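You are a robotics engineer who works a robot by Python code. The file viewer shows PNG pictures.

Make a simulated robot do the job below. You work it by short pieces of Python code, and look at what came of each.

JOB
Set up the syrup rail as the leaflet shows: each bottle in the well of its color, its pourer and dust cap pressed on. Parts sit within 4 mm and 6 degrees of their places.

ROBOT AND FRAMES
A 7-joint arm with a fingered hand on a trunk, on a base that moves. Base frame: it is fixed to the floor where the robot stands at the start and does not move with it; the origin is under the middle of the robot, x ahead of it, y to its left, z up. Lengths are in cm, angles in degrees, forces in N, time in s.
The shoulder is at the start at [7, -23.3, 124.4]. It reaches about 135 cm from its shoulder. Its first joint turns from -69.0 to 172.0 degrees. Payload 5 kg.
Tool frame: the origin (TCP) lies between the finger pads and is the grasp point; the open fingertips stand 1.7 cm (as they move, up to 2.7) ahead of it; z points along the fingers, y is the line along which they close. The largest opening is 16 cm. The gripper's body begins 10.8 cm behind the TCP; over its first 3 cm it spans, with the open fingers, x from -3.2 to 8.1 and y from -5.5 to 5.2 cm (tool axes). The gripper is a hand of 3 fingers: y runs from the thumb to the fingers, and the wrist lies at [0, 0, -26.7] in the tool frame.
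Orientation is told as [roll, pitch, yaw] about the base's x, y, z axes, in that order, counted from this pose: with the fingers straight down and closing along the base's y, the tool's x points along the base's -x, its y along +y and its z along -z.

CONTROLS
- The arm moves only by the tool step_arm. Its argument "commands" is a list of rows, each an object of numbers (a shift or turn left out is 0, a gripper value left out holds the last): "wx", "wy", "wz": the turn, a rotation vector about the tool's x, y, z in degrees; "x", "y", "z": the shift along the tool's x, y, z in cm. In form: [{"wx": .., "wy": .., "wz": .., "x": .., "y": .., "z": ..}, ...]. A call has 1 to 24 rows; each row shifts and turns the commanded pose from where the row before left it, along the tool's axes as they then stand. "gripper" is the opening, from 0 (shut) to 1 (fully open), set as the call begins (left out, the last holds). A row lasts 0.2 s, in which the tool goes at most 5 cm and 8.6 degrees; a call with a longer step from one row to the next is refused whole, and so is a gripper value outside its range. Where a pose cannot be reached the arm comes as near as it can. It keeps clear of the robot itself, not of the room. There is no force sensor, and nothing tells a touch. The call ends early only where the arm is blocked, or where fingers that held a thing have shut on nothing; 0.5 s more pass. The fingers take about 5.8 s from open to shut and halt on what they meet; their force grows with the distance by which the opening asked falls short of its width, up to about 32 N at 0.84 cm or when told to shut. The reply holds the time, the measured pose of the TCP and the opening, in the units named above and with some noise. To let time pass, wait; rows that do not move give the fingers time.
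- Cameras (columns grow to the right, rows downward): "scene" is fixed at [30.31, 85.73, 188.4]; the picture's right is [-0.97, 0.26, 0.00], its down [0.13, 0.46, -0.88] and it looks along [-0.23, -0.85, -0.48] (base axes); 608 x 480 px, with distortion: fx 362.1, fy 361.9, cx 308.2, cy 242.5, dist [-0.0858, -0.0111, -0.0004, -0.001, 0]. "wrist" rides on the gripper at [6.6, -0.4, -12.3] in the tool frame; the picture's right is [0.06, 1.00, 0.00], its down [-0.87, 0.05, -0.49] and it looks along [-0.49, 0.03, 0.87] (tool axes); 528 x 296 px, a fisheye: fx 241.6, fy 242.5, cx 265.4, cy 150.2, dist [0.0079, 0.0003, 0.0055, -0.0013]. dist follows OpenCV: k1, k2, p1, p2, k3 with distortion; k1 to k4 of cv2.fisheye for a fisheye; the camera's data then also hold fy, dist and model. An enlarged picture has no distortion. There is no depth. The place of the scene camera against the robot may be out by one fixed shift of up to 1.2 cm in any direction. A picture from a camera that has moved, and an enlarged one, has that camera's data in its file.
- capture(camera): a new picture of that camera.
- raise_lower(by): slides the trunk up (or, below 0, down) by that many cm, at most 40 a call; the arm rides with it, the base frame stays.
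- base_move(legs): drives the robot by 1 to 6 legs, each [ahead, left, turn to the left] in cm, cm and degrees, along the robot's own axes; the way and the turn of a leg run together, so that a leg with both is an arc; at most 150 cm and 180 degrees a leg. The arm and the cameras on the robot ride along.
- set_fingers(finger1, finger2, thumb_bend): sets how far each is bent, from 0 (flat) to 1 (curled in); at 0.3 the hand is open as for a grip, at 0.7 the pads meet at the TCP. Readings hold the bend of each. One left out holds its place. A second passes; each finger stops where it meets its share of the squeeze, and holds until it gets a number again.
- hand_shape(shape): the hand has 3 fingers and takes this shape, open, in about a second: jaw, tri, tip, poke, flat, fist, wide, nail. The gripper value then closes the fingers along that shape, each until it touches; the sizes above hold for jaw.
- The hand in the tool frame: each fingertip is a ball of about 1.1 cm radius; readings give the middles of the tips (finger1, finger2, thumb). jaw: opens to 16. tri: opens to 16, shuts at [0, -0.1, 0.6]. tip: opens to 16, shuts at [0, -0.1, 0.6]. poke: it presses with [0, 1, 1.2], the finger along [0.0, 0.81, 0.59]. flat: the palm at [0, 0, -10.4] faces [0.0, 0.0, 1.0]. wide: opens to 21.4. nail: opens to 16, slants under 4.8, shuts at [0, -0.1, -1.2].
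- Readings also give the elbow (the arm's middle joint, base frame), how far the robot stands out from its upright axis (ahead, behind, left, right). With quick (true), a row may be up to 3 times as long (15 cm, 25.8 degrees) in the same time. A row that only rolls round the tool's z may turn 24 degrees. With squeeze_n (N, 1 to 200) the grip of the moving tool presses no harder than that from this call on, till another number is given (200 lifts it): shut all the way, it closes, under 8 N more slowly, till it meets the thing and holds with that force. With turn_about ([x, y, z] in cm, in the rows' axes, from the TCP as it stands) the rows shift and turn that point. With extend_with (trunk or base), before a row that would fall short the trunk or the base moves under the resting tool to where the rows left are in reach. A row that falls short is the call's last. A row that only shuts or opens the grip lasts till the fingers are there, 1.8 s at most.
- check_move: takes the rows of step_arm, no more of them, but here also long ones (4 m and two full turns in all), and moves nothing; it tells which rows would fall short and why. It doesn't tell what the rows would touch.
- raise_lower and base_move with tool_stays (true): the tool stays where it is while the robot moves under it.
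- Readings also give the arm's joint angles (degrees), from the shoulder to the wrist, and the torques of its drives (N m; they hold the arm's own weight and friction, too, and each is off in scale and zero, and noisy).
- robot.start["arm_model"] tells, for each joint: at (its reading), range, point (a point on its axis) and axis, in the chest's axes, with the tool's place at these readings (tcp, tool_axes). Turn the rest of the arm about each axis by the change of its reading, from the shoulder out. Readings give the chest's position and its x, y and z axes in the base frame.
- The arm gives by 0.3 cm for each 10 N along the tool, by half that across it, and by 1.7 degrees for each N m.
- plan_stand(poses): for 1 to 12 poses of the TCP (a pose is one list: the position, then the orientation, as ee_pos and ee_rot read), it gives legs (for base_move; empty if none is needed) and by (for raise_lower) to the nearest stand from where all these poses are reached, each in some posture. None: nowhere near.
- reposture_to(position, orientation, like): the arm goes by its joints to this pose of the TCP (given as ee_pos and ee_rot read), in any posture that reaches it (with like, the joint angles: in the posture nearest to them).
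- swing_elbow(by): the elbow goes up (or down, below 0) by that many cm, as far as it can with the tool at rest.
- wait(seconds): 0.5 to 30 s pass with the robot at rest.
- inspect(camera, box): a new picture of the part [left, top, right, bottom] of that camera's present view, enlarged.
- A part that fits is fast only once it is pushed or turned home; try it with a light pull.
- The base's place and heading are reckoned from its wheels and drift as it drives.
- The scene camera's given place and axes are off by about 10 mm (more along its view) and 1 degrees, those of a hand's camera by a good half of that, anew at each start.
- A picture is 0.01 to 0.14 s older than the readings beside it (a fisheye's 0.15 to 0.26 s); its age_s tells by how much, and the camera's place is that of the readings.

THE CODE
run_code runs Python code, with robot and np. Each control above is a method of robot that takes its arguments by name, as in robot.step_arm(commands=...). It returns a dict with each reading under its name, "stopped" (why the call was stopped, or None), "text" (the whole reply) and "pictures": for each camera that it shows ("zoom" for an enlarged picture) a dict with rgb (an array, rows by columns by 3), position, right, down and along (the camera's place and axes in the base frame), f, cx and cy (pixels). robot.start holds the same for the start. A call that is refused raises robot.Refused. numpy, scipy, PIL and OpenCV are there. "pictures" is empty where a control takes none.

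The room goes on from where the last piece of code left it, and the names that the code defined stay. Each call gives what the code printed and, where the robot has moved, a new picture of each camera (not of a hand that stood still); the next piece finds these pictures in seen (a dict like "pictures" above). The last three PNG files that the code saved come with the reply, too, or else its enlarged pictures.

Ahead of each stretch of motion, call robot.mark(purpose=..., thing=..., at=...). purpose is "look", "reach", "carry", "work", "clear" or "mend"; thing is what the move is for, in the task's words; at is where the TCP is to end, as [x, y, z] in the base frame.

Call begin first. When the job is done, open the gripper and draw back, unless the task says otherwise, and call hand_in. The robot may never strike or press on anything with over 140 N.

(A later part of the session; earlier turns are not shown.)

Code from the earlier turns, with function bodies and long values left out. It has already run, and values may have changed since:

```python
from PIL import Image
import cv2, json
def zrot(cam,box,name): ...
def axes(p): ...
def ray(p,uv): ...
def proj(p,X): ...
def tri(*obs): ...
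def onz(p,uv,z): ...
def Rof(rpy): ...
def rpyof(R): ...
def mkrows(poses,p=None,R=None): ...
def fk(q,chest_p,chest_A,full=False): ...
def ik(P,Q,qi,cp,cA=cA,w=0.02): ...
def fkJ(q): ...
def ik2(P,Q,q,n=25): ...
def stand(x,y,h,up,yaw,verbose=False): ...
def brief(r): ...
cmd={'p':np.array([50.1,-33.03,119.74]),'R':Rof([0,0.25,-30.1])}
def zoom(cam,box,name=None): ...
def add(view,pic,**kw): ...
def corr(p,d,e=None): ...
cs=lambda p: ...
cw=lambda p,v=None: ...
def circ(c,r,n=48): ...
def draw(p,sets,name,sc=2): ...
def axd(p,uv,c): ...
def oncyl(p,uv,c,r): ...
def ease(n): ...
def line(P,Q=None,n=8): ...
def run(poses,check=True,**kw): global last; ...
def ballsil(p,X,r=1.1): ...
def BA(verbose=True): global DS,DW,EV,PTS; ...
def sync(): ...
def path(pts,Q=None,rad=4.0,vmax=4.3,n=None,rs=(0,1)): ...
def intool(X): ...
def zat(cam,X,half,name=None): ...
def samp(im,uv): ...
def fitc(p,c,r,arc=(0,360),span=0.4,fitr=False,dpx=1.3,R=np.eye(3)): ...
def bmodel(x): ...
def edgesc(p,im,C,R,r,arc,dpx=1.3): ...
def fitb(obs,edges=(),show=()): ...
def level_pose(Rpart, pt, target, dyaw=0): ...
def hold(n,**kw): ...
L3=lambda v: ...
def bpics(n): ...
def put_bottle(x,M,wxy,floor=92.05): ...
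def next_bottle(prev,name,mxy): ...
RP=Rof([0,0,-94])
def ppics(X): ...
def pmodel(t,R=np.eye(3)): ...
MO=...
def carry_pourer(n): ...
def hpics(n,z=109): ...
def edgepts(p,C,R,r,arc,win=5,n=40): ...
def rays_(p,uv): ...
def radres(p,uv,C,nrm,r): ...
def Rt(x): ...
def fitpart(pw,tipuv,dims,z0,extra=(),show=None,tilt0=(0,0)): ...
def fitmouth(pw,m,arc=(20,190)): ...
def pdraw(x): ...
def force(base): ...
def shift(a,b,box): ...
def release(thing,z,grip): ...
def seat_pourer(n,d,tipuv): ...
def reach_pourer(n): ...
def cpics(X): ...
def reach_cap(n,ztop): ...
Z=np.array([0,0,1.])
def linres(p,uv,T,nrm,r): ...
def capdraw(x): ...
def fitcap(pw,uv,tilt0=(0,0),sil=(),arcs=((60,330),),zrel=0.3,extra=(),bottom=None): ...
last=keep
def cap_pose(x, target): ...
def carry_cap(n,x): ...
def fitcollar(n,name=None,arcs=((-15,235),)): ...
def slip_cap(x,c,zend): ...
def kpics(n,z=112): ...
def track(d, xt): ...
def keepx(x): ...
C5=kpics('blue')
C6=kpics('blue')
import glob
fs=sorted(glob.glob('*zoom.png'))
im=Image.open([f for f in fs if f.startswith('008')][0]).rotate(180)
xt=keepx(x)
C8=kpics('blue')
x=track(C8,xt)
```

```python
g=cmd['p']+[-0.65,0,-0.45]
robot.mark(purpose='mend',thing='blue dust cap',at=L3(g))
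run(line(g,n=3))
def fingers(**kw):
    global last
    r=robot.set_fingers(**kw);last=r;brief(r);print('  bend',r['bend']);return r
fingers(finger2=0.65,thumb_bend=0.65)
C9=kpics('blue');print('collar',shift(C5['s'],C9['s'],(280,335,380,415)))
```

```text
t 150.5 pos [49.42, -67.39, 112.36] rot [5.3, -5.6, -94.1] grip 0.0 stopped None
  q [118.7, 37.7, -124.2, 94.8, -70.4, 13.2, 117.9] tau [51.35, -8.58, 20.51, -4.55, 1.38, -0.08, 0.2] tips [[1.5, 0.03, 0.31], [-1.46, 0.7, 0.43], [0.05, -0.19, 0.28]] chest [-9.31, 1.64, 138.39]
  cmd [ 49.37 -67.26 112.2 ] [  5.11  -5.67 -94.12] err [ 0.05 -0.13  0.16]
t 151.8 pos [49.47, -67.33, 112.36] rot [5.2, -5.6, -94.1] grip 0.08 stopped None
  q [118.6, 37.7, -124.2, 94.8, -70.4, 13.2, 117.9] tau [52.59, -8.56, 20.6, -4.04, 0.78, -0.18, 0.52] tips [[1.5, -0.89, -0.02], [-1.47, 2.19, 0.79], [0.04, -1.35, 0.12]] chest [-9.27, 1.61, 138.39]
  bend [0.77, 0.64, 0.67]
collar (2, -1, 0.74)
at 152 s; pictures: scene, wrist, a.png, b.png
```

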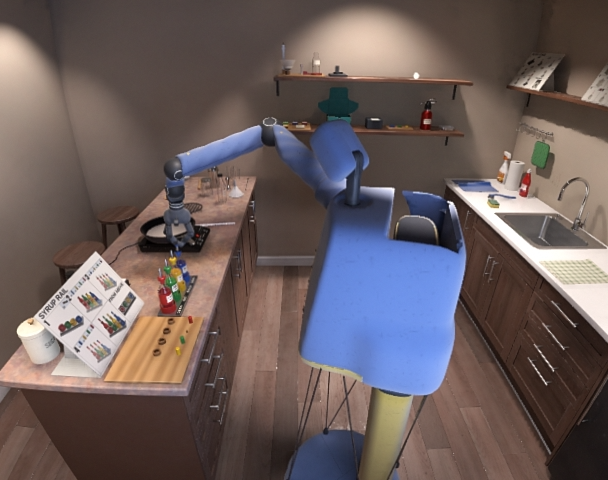

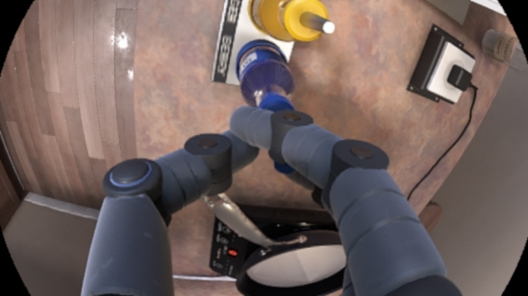

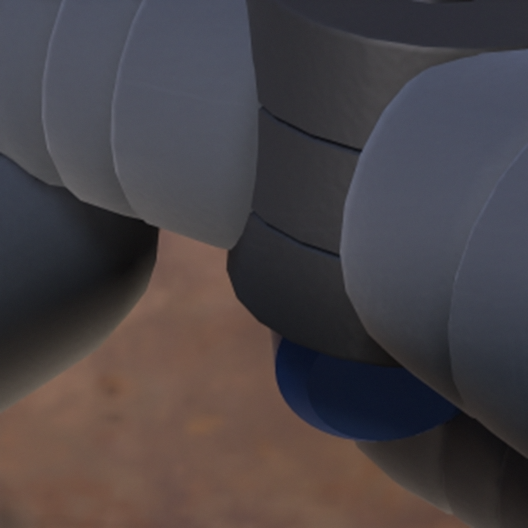

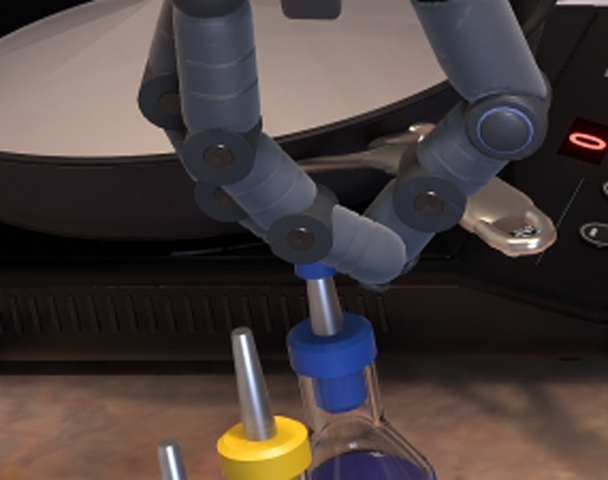

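```python
fingers(finger1=0.56,finger2=0.60,thumb_bend=0.62)
C10=kpics('blue');print('collar',shift(C5['s'],C10['s'],(280,335,380,415)))
C10['m']=zoom('wrist',[240,90,330,180],'c.png')
```

```text
t 153.1 pos [49.46, -67.32, 112.35] rot [5.2, -5.6, -94.1] grip 3.71 stopped None
  q [118.6, 37.7, -124.2, 94.8, -70.4, 13.2, 117.9] tau [51.91, -6.55, 22.34, -4.89, 0.87, -0.08, 0.19] tips [[1.45, 2.16, 0.63], [-1.51, 3.18, 0.74], [-0.02, -2.87, 0.5]] chest [-9.27, 1.62, 138.39]
  bend [0.64, 0.6, 0.62]
collar (2, -1, 0.97)
at 153 s; pictures: scene, wrist, a.png, b.png, c.png
```

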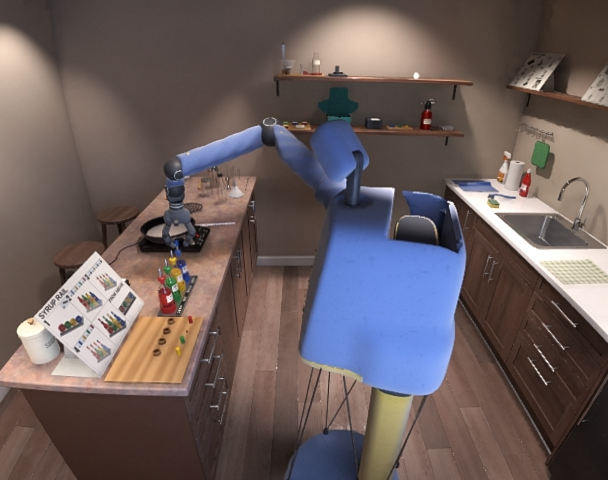

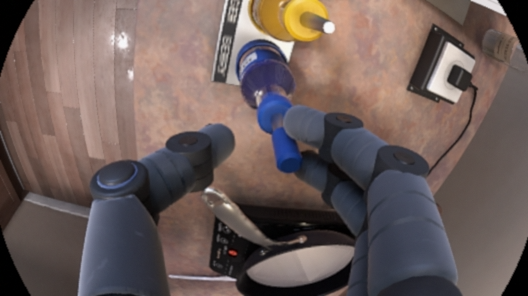

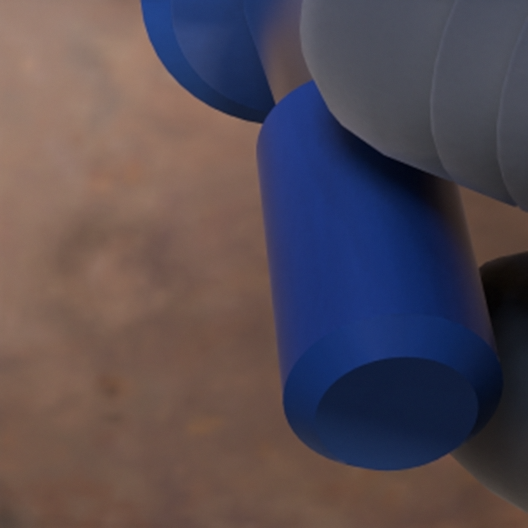

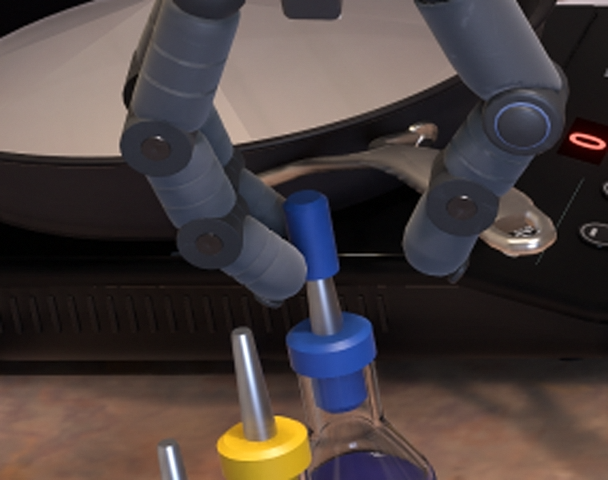

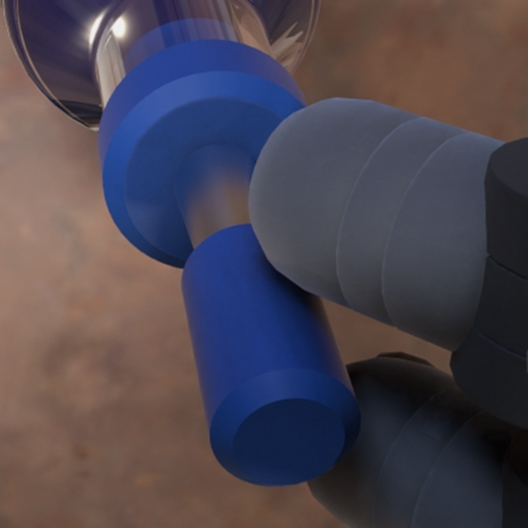

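```python
x=fitcap(cw(C10['c']),(397,411),arcs=((-20,215),),zrel=1.3)
c=fitcollar('blue',arcs=((80,250),))
sync()
g=np.array([x[0],x[1],x[2]-0.45])-RP@[-0.8,0.0,0]
robot.mark(purpose='mend',thing='blue dust cap',at=L3(g))
xt=keepx(x)
run(path([cmd['p']+[0.9,0,0.3],g],RP,n=6))
C11=kpics('blue');C11['m']=zoom('wrist',[228,110,308,190],'c.png');print(last['bend'])
x=fitcap(cw(C11['m']),proj(cw(C11['m']),fitc(cw(C11['m']),x[:3],.55,span=.3)[0])[0],arcs=((-20,215),),zrel=.45)
```

```text
top [ 50.7  -67.91 113.76] tool [-0.64  1.4  -1.24] tilt [ 5.83 -2.42] bottom tool [-0.06  1.25  1.57] res 0.26 [58, 60] sd [0.   0.01 0.01 0.15 0.13]
blue collar [ 50.8  -67.65 108.17] res 0.19 ray at z=108.15 [ 50.8  -67.66 108.15]
t 155.1 pos [50.86, -67.09, 113.19] rot [0.2, -0.2, -93.8] grip 5.31 stopped None
  q [117.8, 34.4, -124.7, 87.1, -72.9, 23.0, 113.0] tau [55.87, -6.16, 19.69, -5.8, 0.97, 0.01, 0.34] tips [[1.5, 3.75, 0.69], [-1.51, 3.18, 0.74], [-0.02, -2.87, 0.5]] chest [-9.35, 1.77, 138.27]
  cmd [ 50.76 -67.11 113.31] [  0.   0. -94.] err [ 0.1   0.02 -0.12]
[0.56, 0.6, 0.62]
top [ 50.8  -67.54 113.79] tool [-0.46 -0.03 -0.59] tilt [-3.88  2.46] bottom tool [-0.65 -0.15  2.27] res 0.56 [51, 48] sd [0.   0.02 0.03 0.42 0.51]
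at 155 s; pictures: scene, wrist, a.png, b.png, c.png
```

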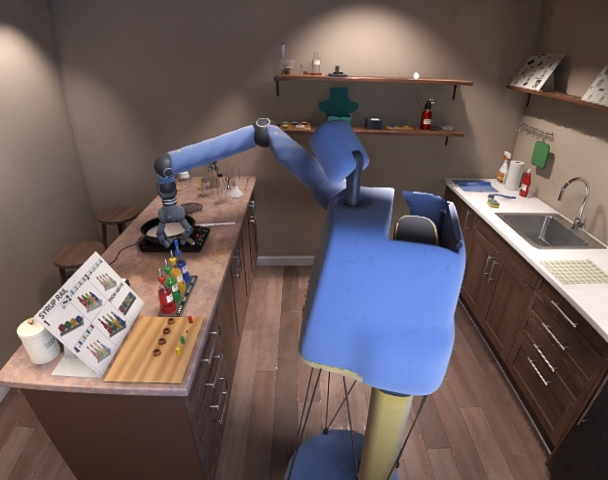

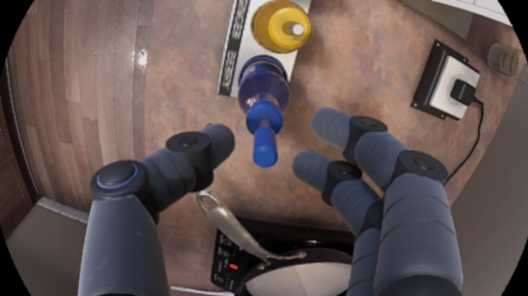

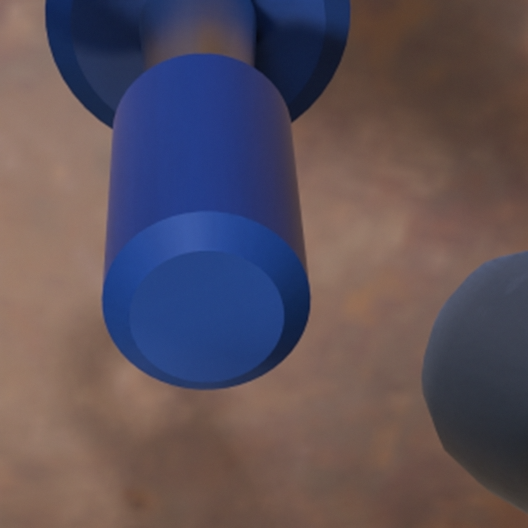

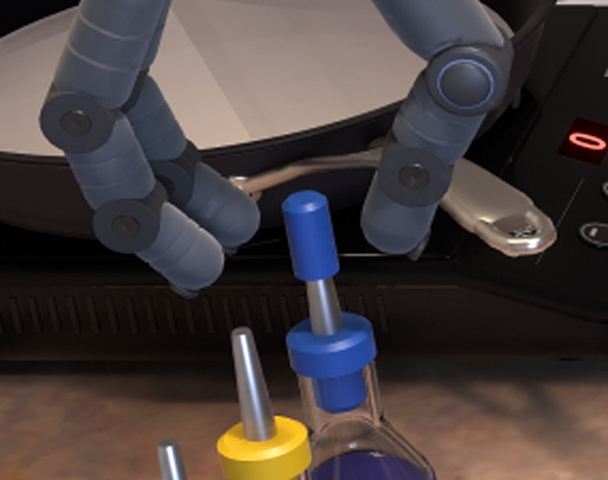

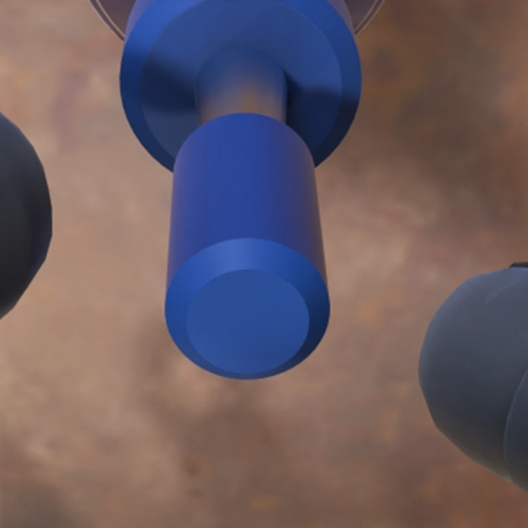

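```python
x=fitcap(cw(C11['c']),(206,316),tilt0=(-4,2),arcs=((-20,215),),zrel=.45,bottom=(30,150));xt=keepx(x)
robot.mark(purpose='mend',thing='blue dust cap',at=L3(cmd['p']))
fingers(finger2=0.70,thumb_bend=0.70)
ARC=((10,170),)
C12=kpics('blue');print('collar',shift(C5['s'],C12['s'],(280,335,380,415)));x=track(C12,xt)
```

```text
top [ 50.81 -67.67 113.55] tool [-0.58 -0.01 -0.35] tilt [-2.64  1.41] bottom tool [-0.71 -0.08  2.51] res 0.97 [49, 55, 40] sd [0.   0.01 0.02 0.07 0.07]
t 156.3 pos [50.85, -67.08, 113.21] rot [0.2, -0.2, -93.8] grip 3.89 stopped None
  q [117.9, 34.4, -124.7, 87.1, -72.9, 23.0, 113.0] tau [53.89, -7.91, 19.97, -6.55, 1.1, -0.19, 0.24] tips [[1.5, 3.75, 0.69], [-1.44, 1.42, 0.77], [0.03, -1.34, 0.6]] chest [-9.35, 1.77, 138.27]
  bend [0.56, 0.68, 0.7]
collar (2, -1, 0.96)
top [ 50.88 -67.61 113.81] tool [-0.53  0.06 -0.6 ] tilt [-0.4   2.52] bottom tool [-0.55 -0.07  2.27] res 0.35 [49, 59] sd [0.   0.01 0.02 0.3  0.46]
at 156 s; pictures: scene, wrist, a.png, b.png
```

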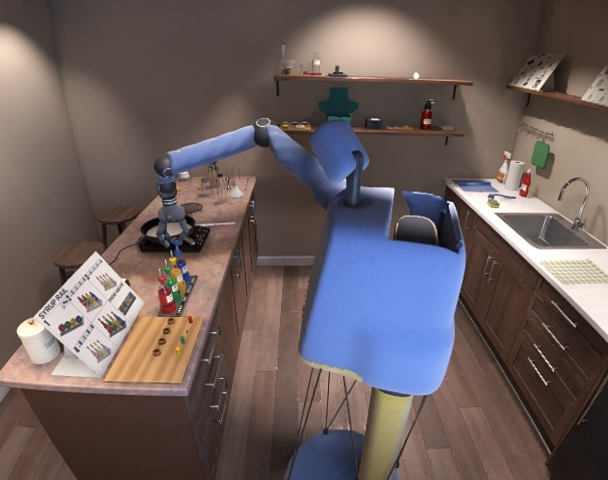

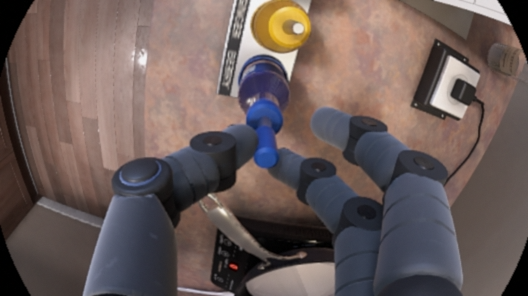

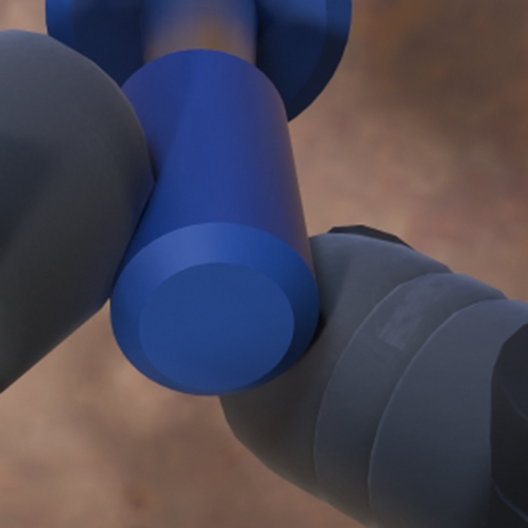

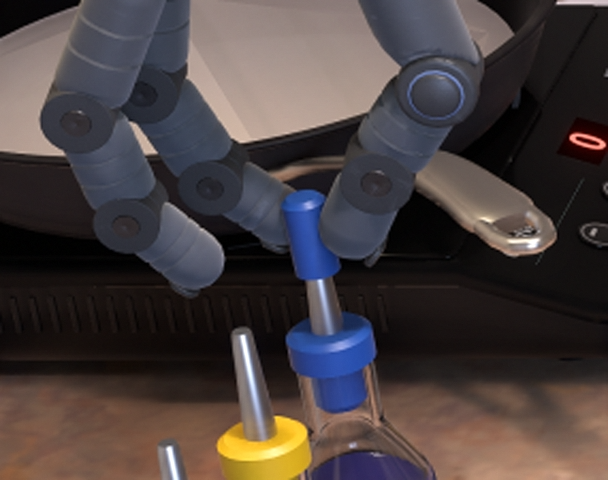

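```python
x=fitcap(cw(C12['c']),(216,327),tilt0=x[3:],arcs=ARC,zrel=.5,bottom=(30,130));xt=keepx(x)
c=fitcollar('blue',arcs=((-20,190),))
sync();P,Q=cap_pose(x,[c[0],c[1],x[2]-2.87]);print(P,rpyof(Q))
robot.mark(purpose='work',thing='blue dust cap',at=L3(P-[0,0,.6]))
run(line(P+[0,0,1.6],Q,4))
C13=kpics('blue');x=track(C13,xt)
run([(P+[0,0,z],Q) for z in (1.4,1.0,.55,.15,-.15,-.4,-.6,-.7)]);print('force',force(C13['r']))
C14=kpics('blue');x=track(C14,xt);print('cap',shift(C11['s'],C14['s'],(284,188,326,215)),'collar',shift(C11['s'],C14['s'],(280,335,380,415)))
```

```text
top [ 50.88 -67.61 113.82] tool [-0.53  0.06 -0.61] tilt [-0.43  2.45] bottom tool [-0.54 -0.07  2.26] res 0.49 [49, 59, 43] sd [0.   0.01 0.02 0.06 0.09]
blue collar [ 50.8 -67.6 108.2] res 0.26 ray at z=108.15 [ 50.8  -67.62 108.15]
[ 50.8  -67.07 113.21] [  2.41   0.6  -93.99]
t 157.4 pos [50.58, -67.03, 114.88] rot [2.7, 0.7, -94.3] grip 3.79 stopped None
  q [118.7, 36.4, -123.3, 88.6, -72.3, 22.4, 113.9] tau [53.26, -9.71, 20.6, -5.83, 1.22, 0.25, 0.45] tips [[1.5, 3.75, 0.69], [-1.44, 1.42, 0.77], [-0.01, -1.24, 0.47]] chest [-9.37, 1.78, 138.27]
  cmd [ 50.8  -67.07 114.81] [  2.41   0.6  -93.99] err [-0.22  0.04  0.07]
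top [ 50.68 -67.56 115.72] tool [-0.51  0.18 -0.84] tilt [  1.21 -17.93] bottom tool [-0.41  0.93  1.93] res 1.29 [47, 37] sd [0.   0.03 0.04 0.57 0.56]
t 159.5 pos [50.88, -67.2, 112.61] rot [2.7, 0.7, -94.1] grip 4.11 stopped None
  q [117.5, 36.3, -124.1, 88.7, -70.5, 21.4, 114.3] tau [50.29, -6.61, 18.07, -3.36, 1.07, 0.24, 0.08] tips [[1.5, 3.75, 0.69], [-1.49, 0.94, 0.68], [0.05, -1.45, 0.7]] chest [-9.26, 1.67, 138.32]
  cmd [ 50.8  -67.07 112.51] [  2.41   0.6  -93.99] err [ 0.08 -0.13  0.1 ]
force 4.7
top [ 51.09 -67.45 113.5 ] tool [-0.23  0.27 -0.89] tilt [-0.27  0.21] bottom tool [-0.28  0.12  1.98] res 0.2 [60, 58] sd [0.   0.01 0.01 0.26 0.3 ]
cap (2, 3, 0.92) collar (-1, 1, 0.98)
at 160 s; pictures: scene, wrist, a.png, b.png
```

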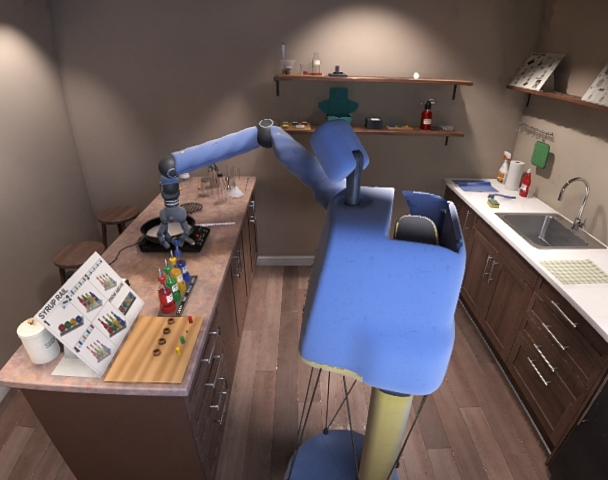

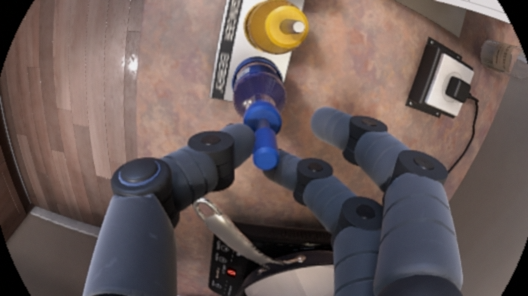

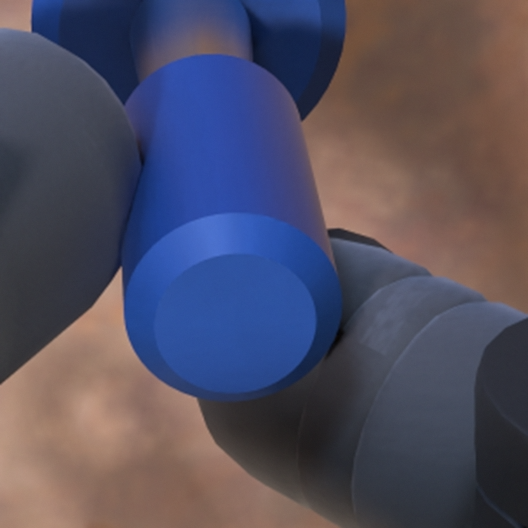

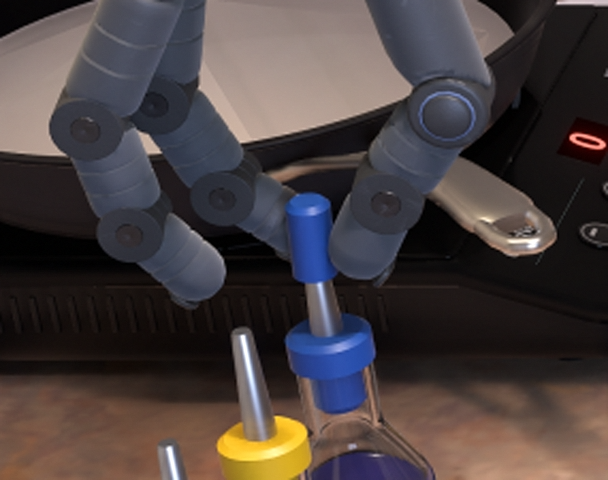

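```python
Image.fromarray(C13['c']['rgb']).save('a.png');Image.fromarray(C13['s']['rgb']).save('b.png')
Image.fromarray(np.hstack([cv2.resize(d['s']['rgb'][175:385,265:385],None,fx=2.6,fy=2.6,interpolation=cv2.INTER_CUBIC) for d in (C6,C11,C12,C14)])).save('c.png')
x=fitcap(cw(C14['c']),(235,323),arcs=ARC,zrel=.9,bottom=(30,140));c=fitcollar('blue',arcs=((-20,190),));print(last['bend'],C13['r']['bend'])
```

```text
top [ 51.09 -67.45 113.51] tool [-0.22  0.27 -0.89] tilt [-0.12  0.3 ] bottom tool [-0.27  0.12  1.97] res 0.15 [60, 59, 60] sd [0.   0.01 0.01 0.03 0.03]
blue collar [ 50.94 -67.51 108.19] res 0.19 ray at z=108.15 [ 50.94 -67.53 108.15]
[0.56, 0.7, 0.7] [0.56, 0.68, 0.7]
at 160 s; pictures: a.png, b.png, c.png
```

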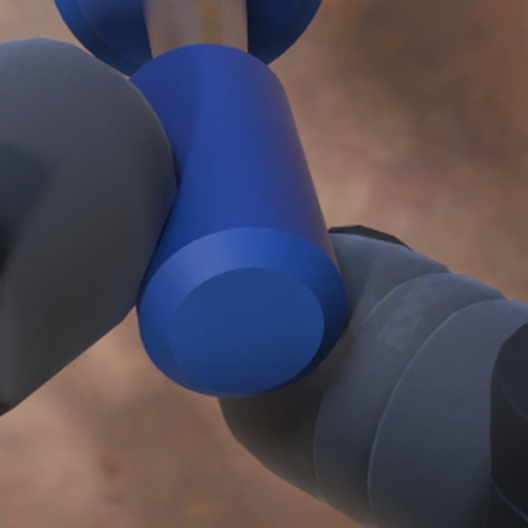

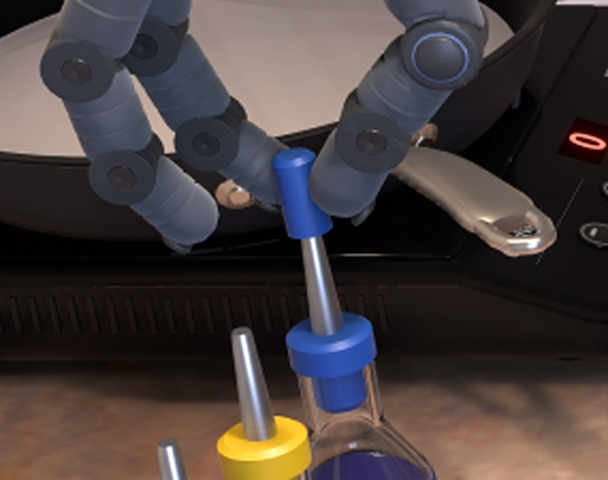

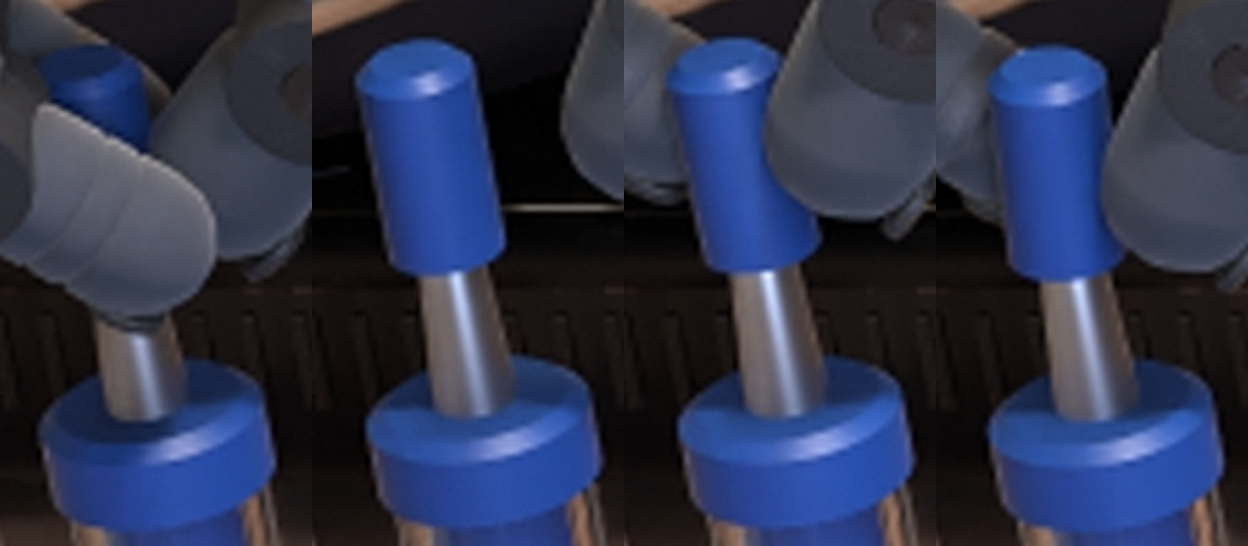

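```python
xt=keepx(x);g=cmd['p']+[-0.05,0,0.5]
robot.mark(purpose='work',thing='blue dust cap',at=L3(g))
run(line(g,n=3))
C15=kpics('blue')
print('cap',shift(C14['s'],C15['s'],(284,190,330,230)),'collar',shift(C14['s'],C15['s'],(280,335,380,415)),'finger',shift(C14['s'],C15['s'],(100,200,160,260)))
```

```text
t 160.6 pos [50.63, -67.08, 113.14] rot [2.7, 0.7, -94.1] grip 3.98 stopped None
  q [117.8, 36.4, -123.9, 88.9, -70.8, 21.6, 114.3] tau [52.78, -5.67, 20.67, -7.63, 0.94, 0.43, 0.24] tips [[1.5, 3.75, 0.69], [-1.63, 0.82, 0.49], [0.05, -1.45, 0.69]] chest [-9.24, 1.68, 138.32]
  cmd [ 50.75 -67.07 113.01] [  2.41   0.6  -93.99] err [-0.12 -0.01  0.13]
cap (-5, -11, 0.94) collar (-1, 0, 0.98) finger (-1, -12, 0.98)
at 161 s; pictures: scene, wrist, a.png, b.png
```

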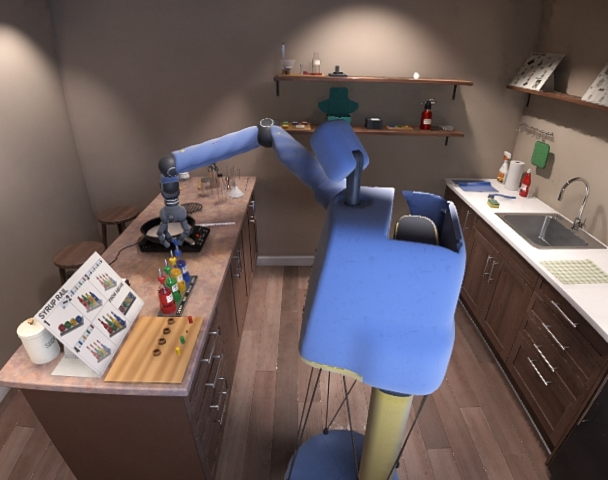

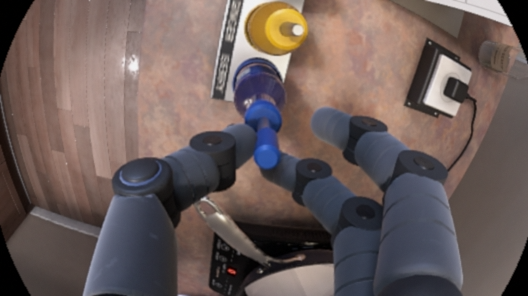

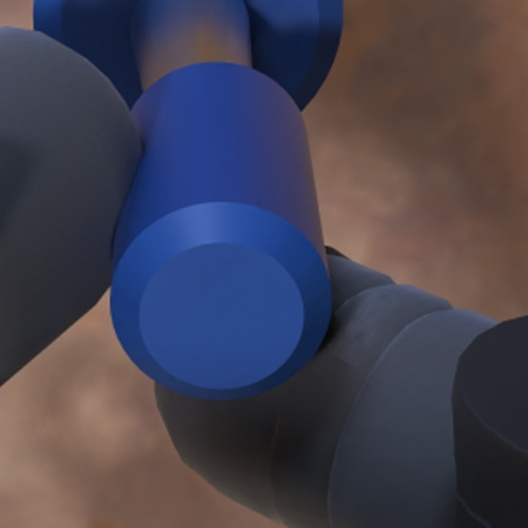

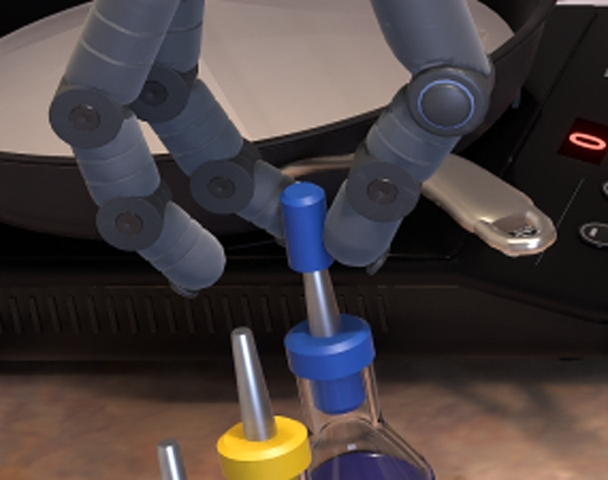

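```python
robot.mark(purpose='mend',thing='blue dust cap',at=L3(cmd['p']))
fingers(finger1=0.60,finger2=0.60,thumb_bend=0.60)
sync();p=cmd['p'].copy();th=np.array([0,-3.28,0.5])
g=np.array([50.9,-67.56,113.63+1.0+0.6])-RP@th
robot.mark(purpose='reach',thing='blue dust cap',at=L3(g))
run(path([[p[0]+.6,p[1],g[2]],g],RP,rad=2,n=7))
def tpics(n):
    d={};d['c']=zat('wrist',np.r_[MO[n][:2],111.5],42,'a.png');d['s']=zat('scene',[MO[n][0],MO[n][1],112],18,'b.png');d['r']=last;return d
C16=tpics('blue')
```

```text
t 161.6 pos [50.63, -67.07, 113.15] rot [2.7, 0.7, -94.1] grip 4.99 stopped None
  q [117.8, 36.4, -123.9, 88.9, -70.8, 21.6, 114.3] tau [55.89, -7.8, 21.83, -4.69, 0.96, -0.11, 0.2] tips [[1.47, 3.14, 0.73], [-1.51, 2.93, 0.6], [0.01, -3.33, 0.53]] chest [-9.23, 1.68, 138.32]
  bend [0.6, 0.61, 0.6]
t 163.3 pos [54.03, -67.83, 115.74] rot [0.3, 0.0, -94.1] grip 5.0 stopped None
  q [117.6, 31.0, -124.2, 80.7, -74.7, 25.7, 110.3] tau [57.79, -6.39, 19.67, -8.35, 0.72, -0.11, 0.58] tips [[1.47, 3.14, 0.73], [-1.47, 3.01, 0.55], [-0.03, -3.19, 0.61]] chest [-9.18, 1.75, 138.37]
  cmd [ 54.17 -67.79 115.73] [  0.   0. -94.] err [-0.14 -0.04  0.01]
at 163 s; pictures: scene, wrist, a.png, b.png
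```

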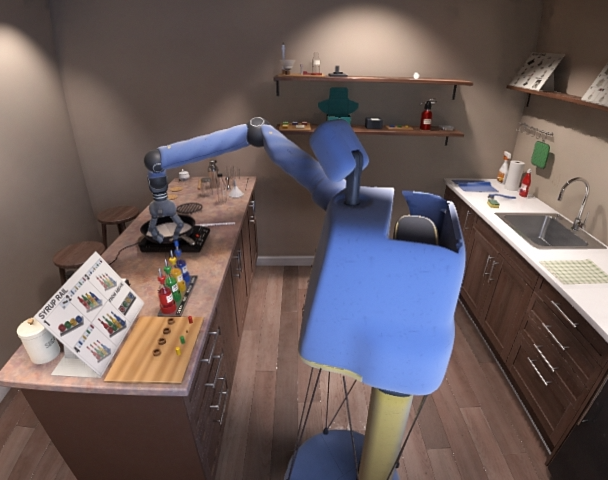

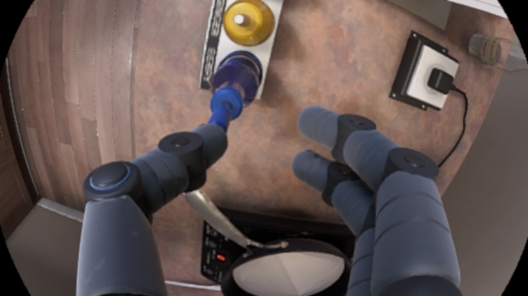

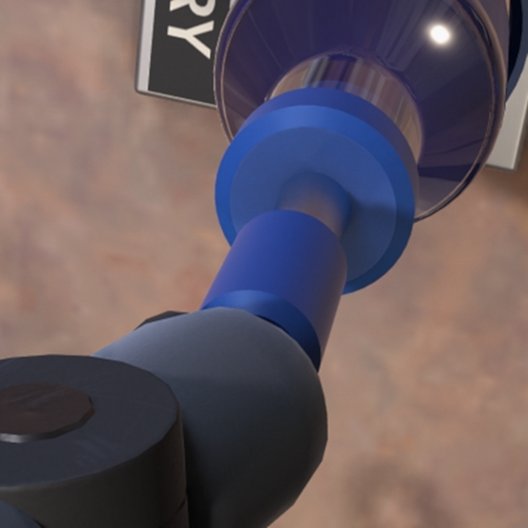

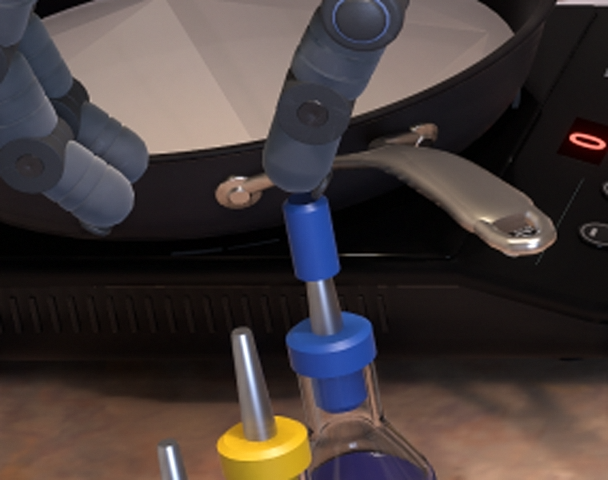

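```python
c=fitcollar('blue',arcs=((-50,190),))
def fitcap_side(pw,c,arct=(20,150),arcb=(0,150)):
    t=fitc(pw,np.r_[c[:2],c[2]+5.25],.75,arc=arct,span=.3)[0];b=fitc(pw,np.r_[c[:2],c[2]+2.6],.75,arc=arcb,span=.25)[0];return t,b
t,b=fitcap_side(cw(C16['c']),c);print('cap top ring',t,'end',b,'in tool',intool(t),'collar in tool',intool(c))
draw(cw(C16['c']),[circ(t,.75),circ(b,.75)],'c.png')
assert abs(intool(t)[0])<.3 and abs(intool(t)[1]+3.25)<.3
sync();g=cmd['p']+RP@[intool(c)[0],0,0];g[2]=114.7
robot.mark(purpose='work',thing='blue dust cap',at=L3(g))
run(line(g,n=5));print('force',force(C16['r']))
C17=tpics('blue');print('cap',shift(C16['s'],C17['s'],(284,225,345,290)),'collar',shift(C16['s'],C17['s'],(280,335,380,415)),'thumb',shift(C16['s'],C17['s'],(280,90,345,140)))
```

```text
blue collar [ 50.97 -67.69 108.18] res 0.18 ray at z=108.15 [ 50.97 -67.7  108.15]
cap top ring [ 50.68 -67.81 113.43] end [ 50.98 -67.62 110.78] in tool [-0.22 -3.36  2.29] collar in tool [-0.08 -3.1   7.54]
t 164.8 pos [54.09, -67.82, 115.45] rot [-0.4, -0.1, -94.0] grip 4.91 stopped None
  q [117.0, 30.3, -124.4, 79.4, -75.2, 26.1, 109.5] tau [44.13, -4.65, 13.41, -3.94, 1.23, -0.37, 0.09] tips [[1.47, 3.14, 0.73], [-1.47, 3.01, 0.55], [0.04, -3.23, 0.64]] chest [-9.42, 1.98, 138.35]
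  cmd [ 54.02 -67.91 114.7 ] [  0.   0. -94.] err [0.07 0.09 0.75]
force 16.7
cap (0, 2, 0.99) collar (0, 0, 1.0) thumb (-3, 7, 0.92)
at 165 s; pictures: scene, wrist, c.png, a.png, b.png
```

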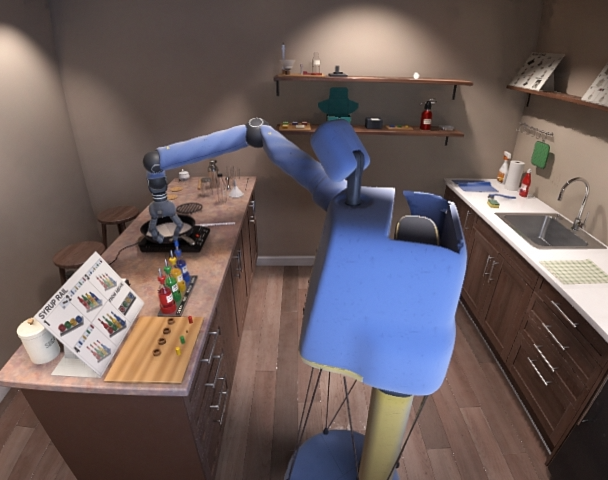

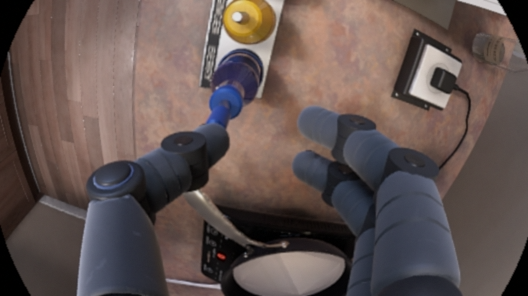

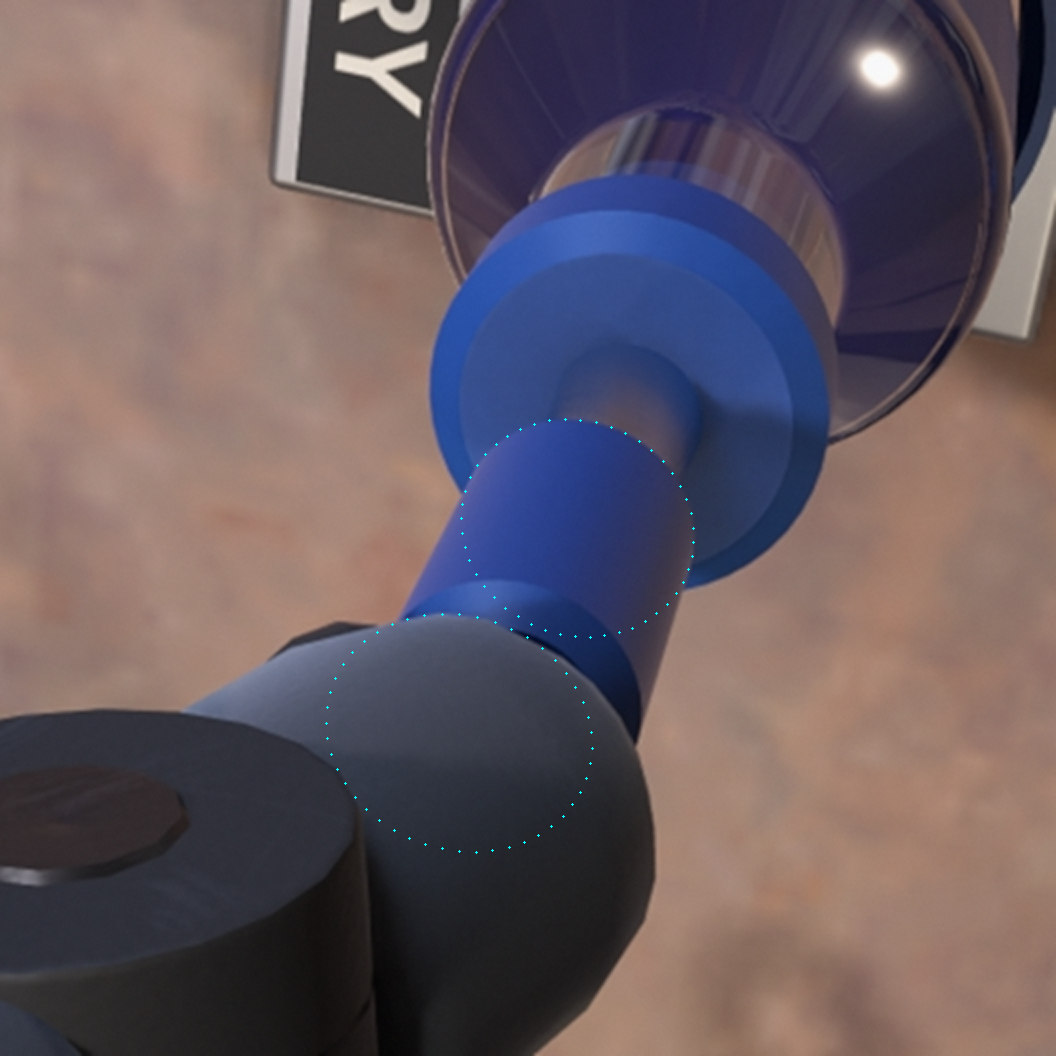

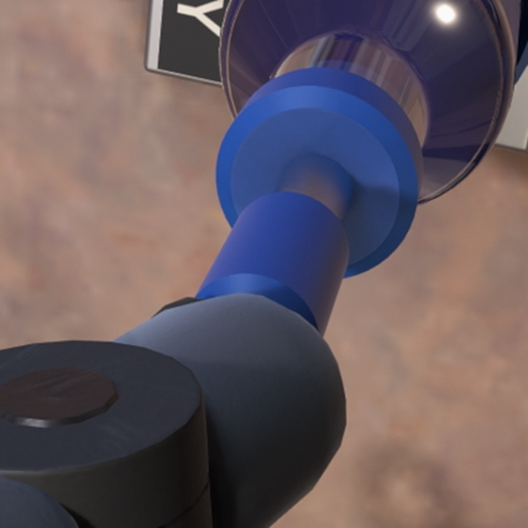

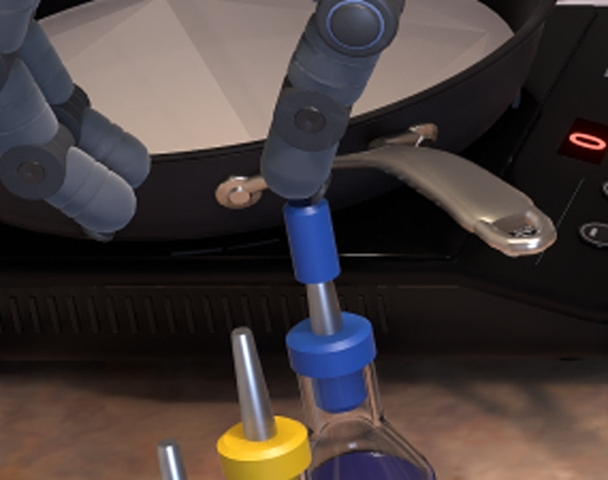

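```python
def around_cap(n,c):
    p=cmd['p'].copy();g=np.array([c[0],c[1],113.15])-RP@[-0.1,0.38,0]
    robot.mark(purpose='reach',thing=n+' dust cap',at=L3(g))
    run([(np.array(a),RP) for a in ([p[0],p[1],115.4],[p[0]-.1,p[1],116.0],[p[0]-1.2,(p[1]+g[1])/2,116.1],[g[0]+.9,g[1],115.6],[g[0]+.15,g[1],114.5],[g[0],g[1],113.55],g)],squeeze_n=8)
    d=kpics(n);pw=cw(d['c']);cc=fitcollar(n,arcs=((-20,190),))
    T=fitc(pw,cc+[0,0,5.15],.75,span=.3,arc=(0,360))[0]+.2*Z
    x=fitcap(pw,proj(pw,T)[0],arcs=((-10,190),),zrel=T[2]-last['ee_pos'][2],bottom=(30,150))
    print('cap top - collar',x[:3]-cc);return d,x
C18,x=around_cap('blue',c)
print('cap',shift(C16['s'],C18['s'],(300,240,345,290)))
```

```text
t 166.5 pos [50.74, -67.55, 112.93] rot [0.3, 0.0, -94.1] grip 5.15 stopped None
  q [117.3, 34.7, -124.1, 86.6, -73.4, 22.6, 112.8] tau [55.75, -7.1, 20.07, -4.27, 0.9, -0.15, 0.37] tips [[1.47, 3.14, 0.73], [-1.47, 3.01, 0.55], [-0.03, -3.34, 0.48]] chest [-9.3, 1.75, 138.16]
  cmd [ 50.6  -67.57 113.15] [  0.   0. -94.] err [ 0.14  0.02 -0.22]
blue collar [ 50.83 -67.57 107.95] res 0.21 ray at z=108.15 [ 50.83 -67.49 108.15]
top [ 50.84 -67.56 113.27] tool [ 0.    0.1  -0.34] tilt [0.27 0.1 ] bottom tool [0.01 0.08 2.53] res 0.08 [60, 59, 60] sd [0.   0.   0.01 0.03 0.03]
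cap top - collar [0.01 0.01 5.33]
cap (0, 2, 0.98)
at 167 s; pictures: scene, wrist, a.png, b.png
```

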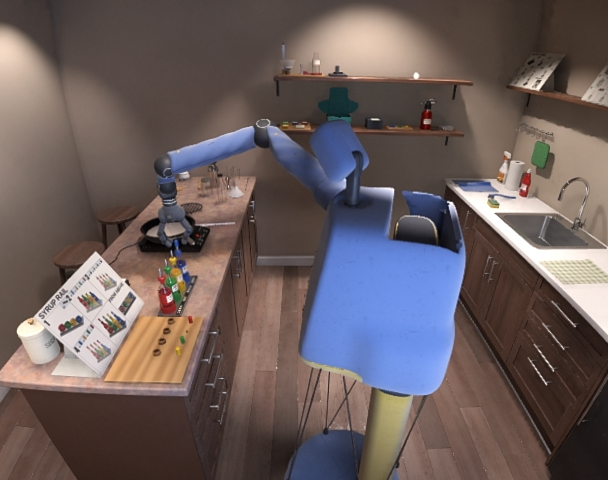

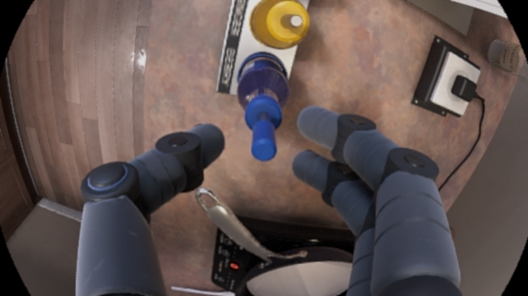

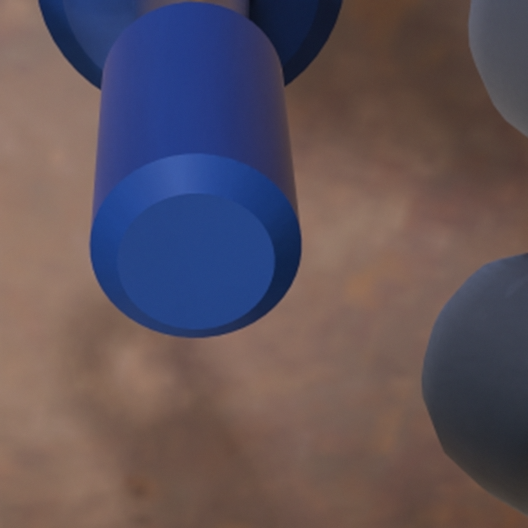

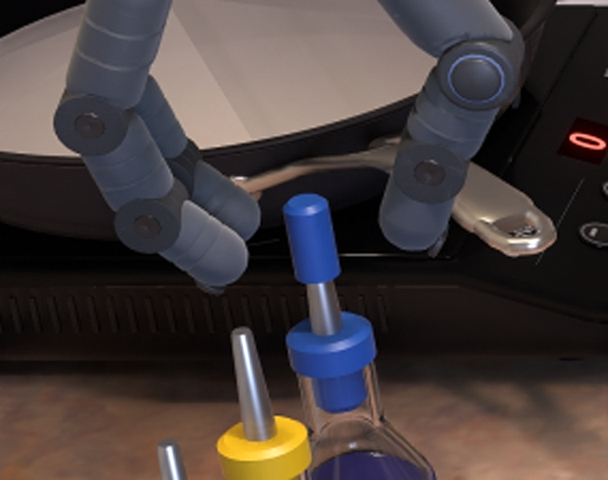

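```python
def bends(cy,press=0.0):
    # bends that put the three tips just on a cap whose axis is at cy along the tool's y
    return dict(finger1=round(0.70-(cy+0.72-press-0.88)/22,3),finger2=round(0.70-(cy+0.72-press-0.88)/22,3),thumb_bend=round(0.70+(cy-1.68+1.35)/19.5,3))
def pull_cap(n,x):
    cy=intool(x[:3]-Z)[1];b={k:float(v) for k,v in bends(cy).items()};print(b)
    robot.mark(purpose='work',thing=n+' dust cap',at=L3(cmd['p']+[0,0,.5]))
    fingers(**b);d1=kpics(n);Image.fromarray(d1['s']['rgb']).save('c.png')
    run(line(cmd['p']+[0,0,.5],n=3),check=False);d2=kpics(n)
    print('cap',shift(d1['s'],d2['s'],(286,188,326,212)),'collar',shift(d1['s'],d2['s'],(285,335,375,415)),'finger',shift(d1['s'],d2['s'],(110,80,200,170)))
    return d1,d2
D1,D2=pull_cap('blue',x)
```

```text
{'finger1': 0.703, 'finger2': 0.703, 'thumb_bend': 0.688}
t 167.8 pos [50.73, -67.56, 112.94] rot [0.3, 0.0, -94.1] grip 2.56 stopped None
  q [117.3, 34.7, -124.1, 86.6, -73.4, 22.6, 112.8] tau [55.81, -6.22, 20.43, -6.03, 1.03, 0.08, 0.54] tips [[1.5, 2.05, 0.76], [-1.5, 2.12, 0.85], [-0.02, -1.81, 0.52]] chest [-9.33, 1.75, 138.15]
  bend [0.65, 0.64, 0.68]
t 168.7 pos [50.68, -67.69, 113.48] rot [0.4, -0.1, -94.0] grip 1.61 stopped None
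  q [118.1, 34.5, -124.9, 86.7, -73.0, 23.2, 112.9] tau [55.4, -8.63, 20.66, -7.93, 0.8, 0.12, 0.37] tips [[1.48, 1.14, 0.69], [-1.54, 1.07, 0.75], [0.02, -1.63, 0.43]] chest [-9.33, 1.76, 138.15]
  cmd [ 50.6  -67.57 113.65] [  0.   0. -94.] err [ 0.08 -0.12 -0.17]
cap (181, 267, 0.89) collar (0, 0, 1.0) finger (14, -21, 0.9)
at 169 s; pictures: scene, wrist, c.png, a.png, b.png
```

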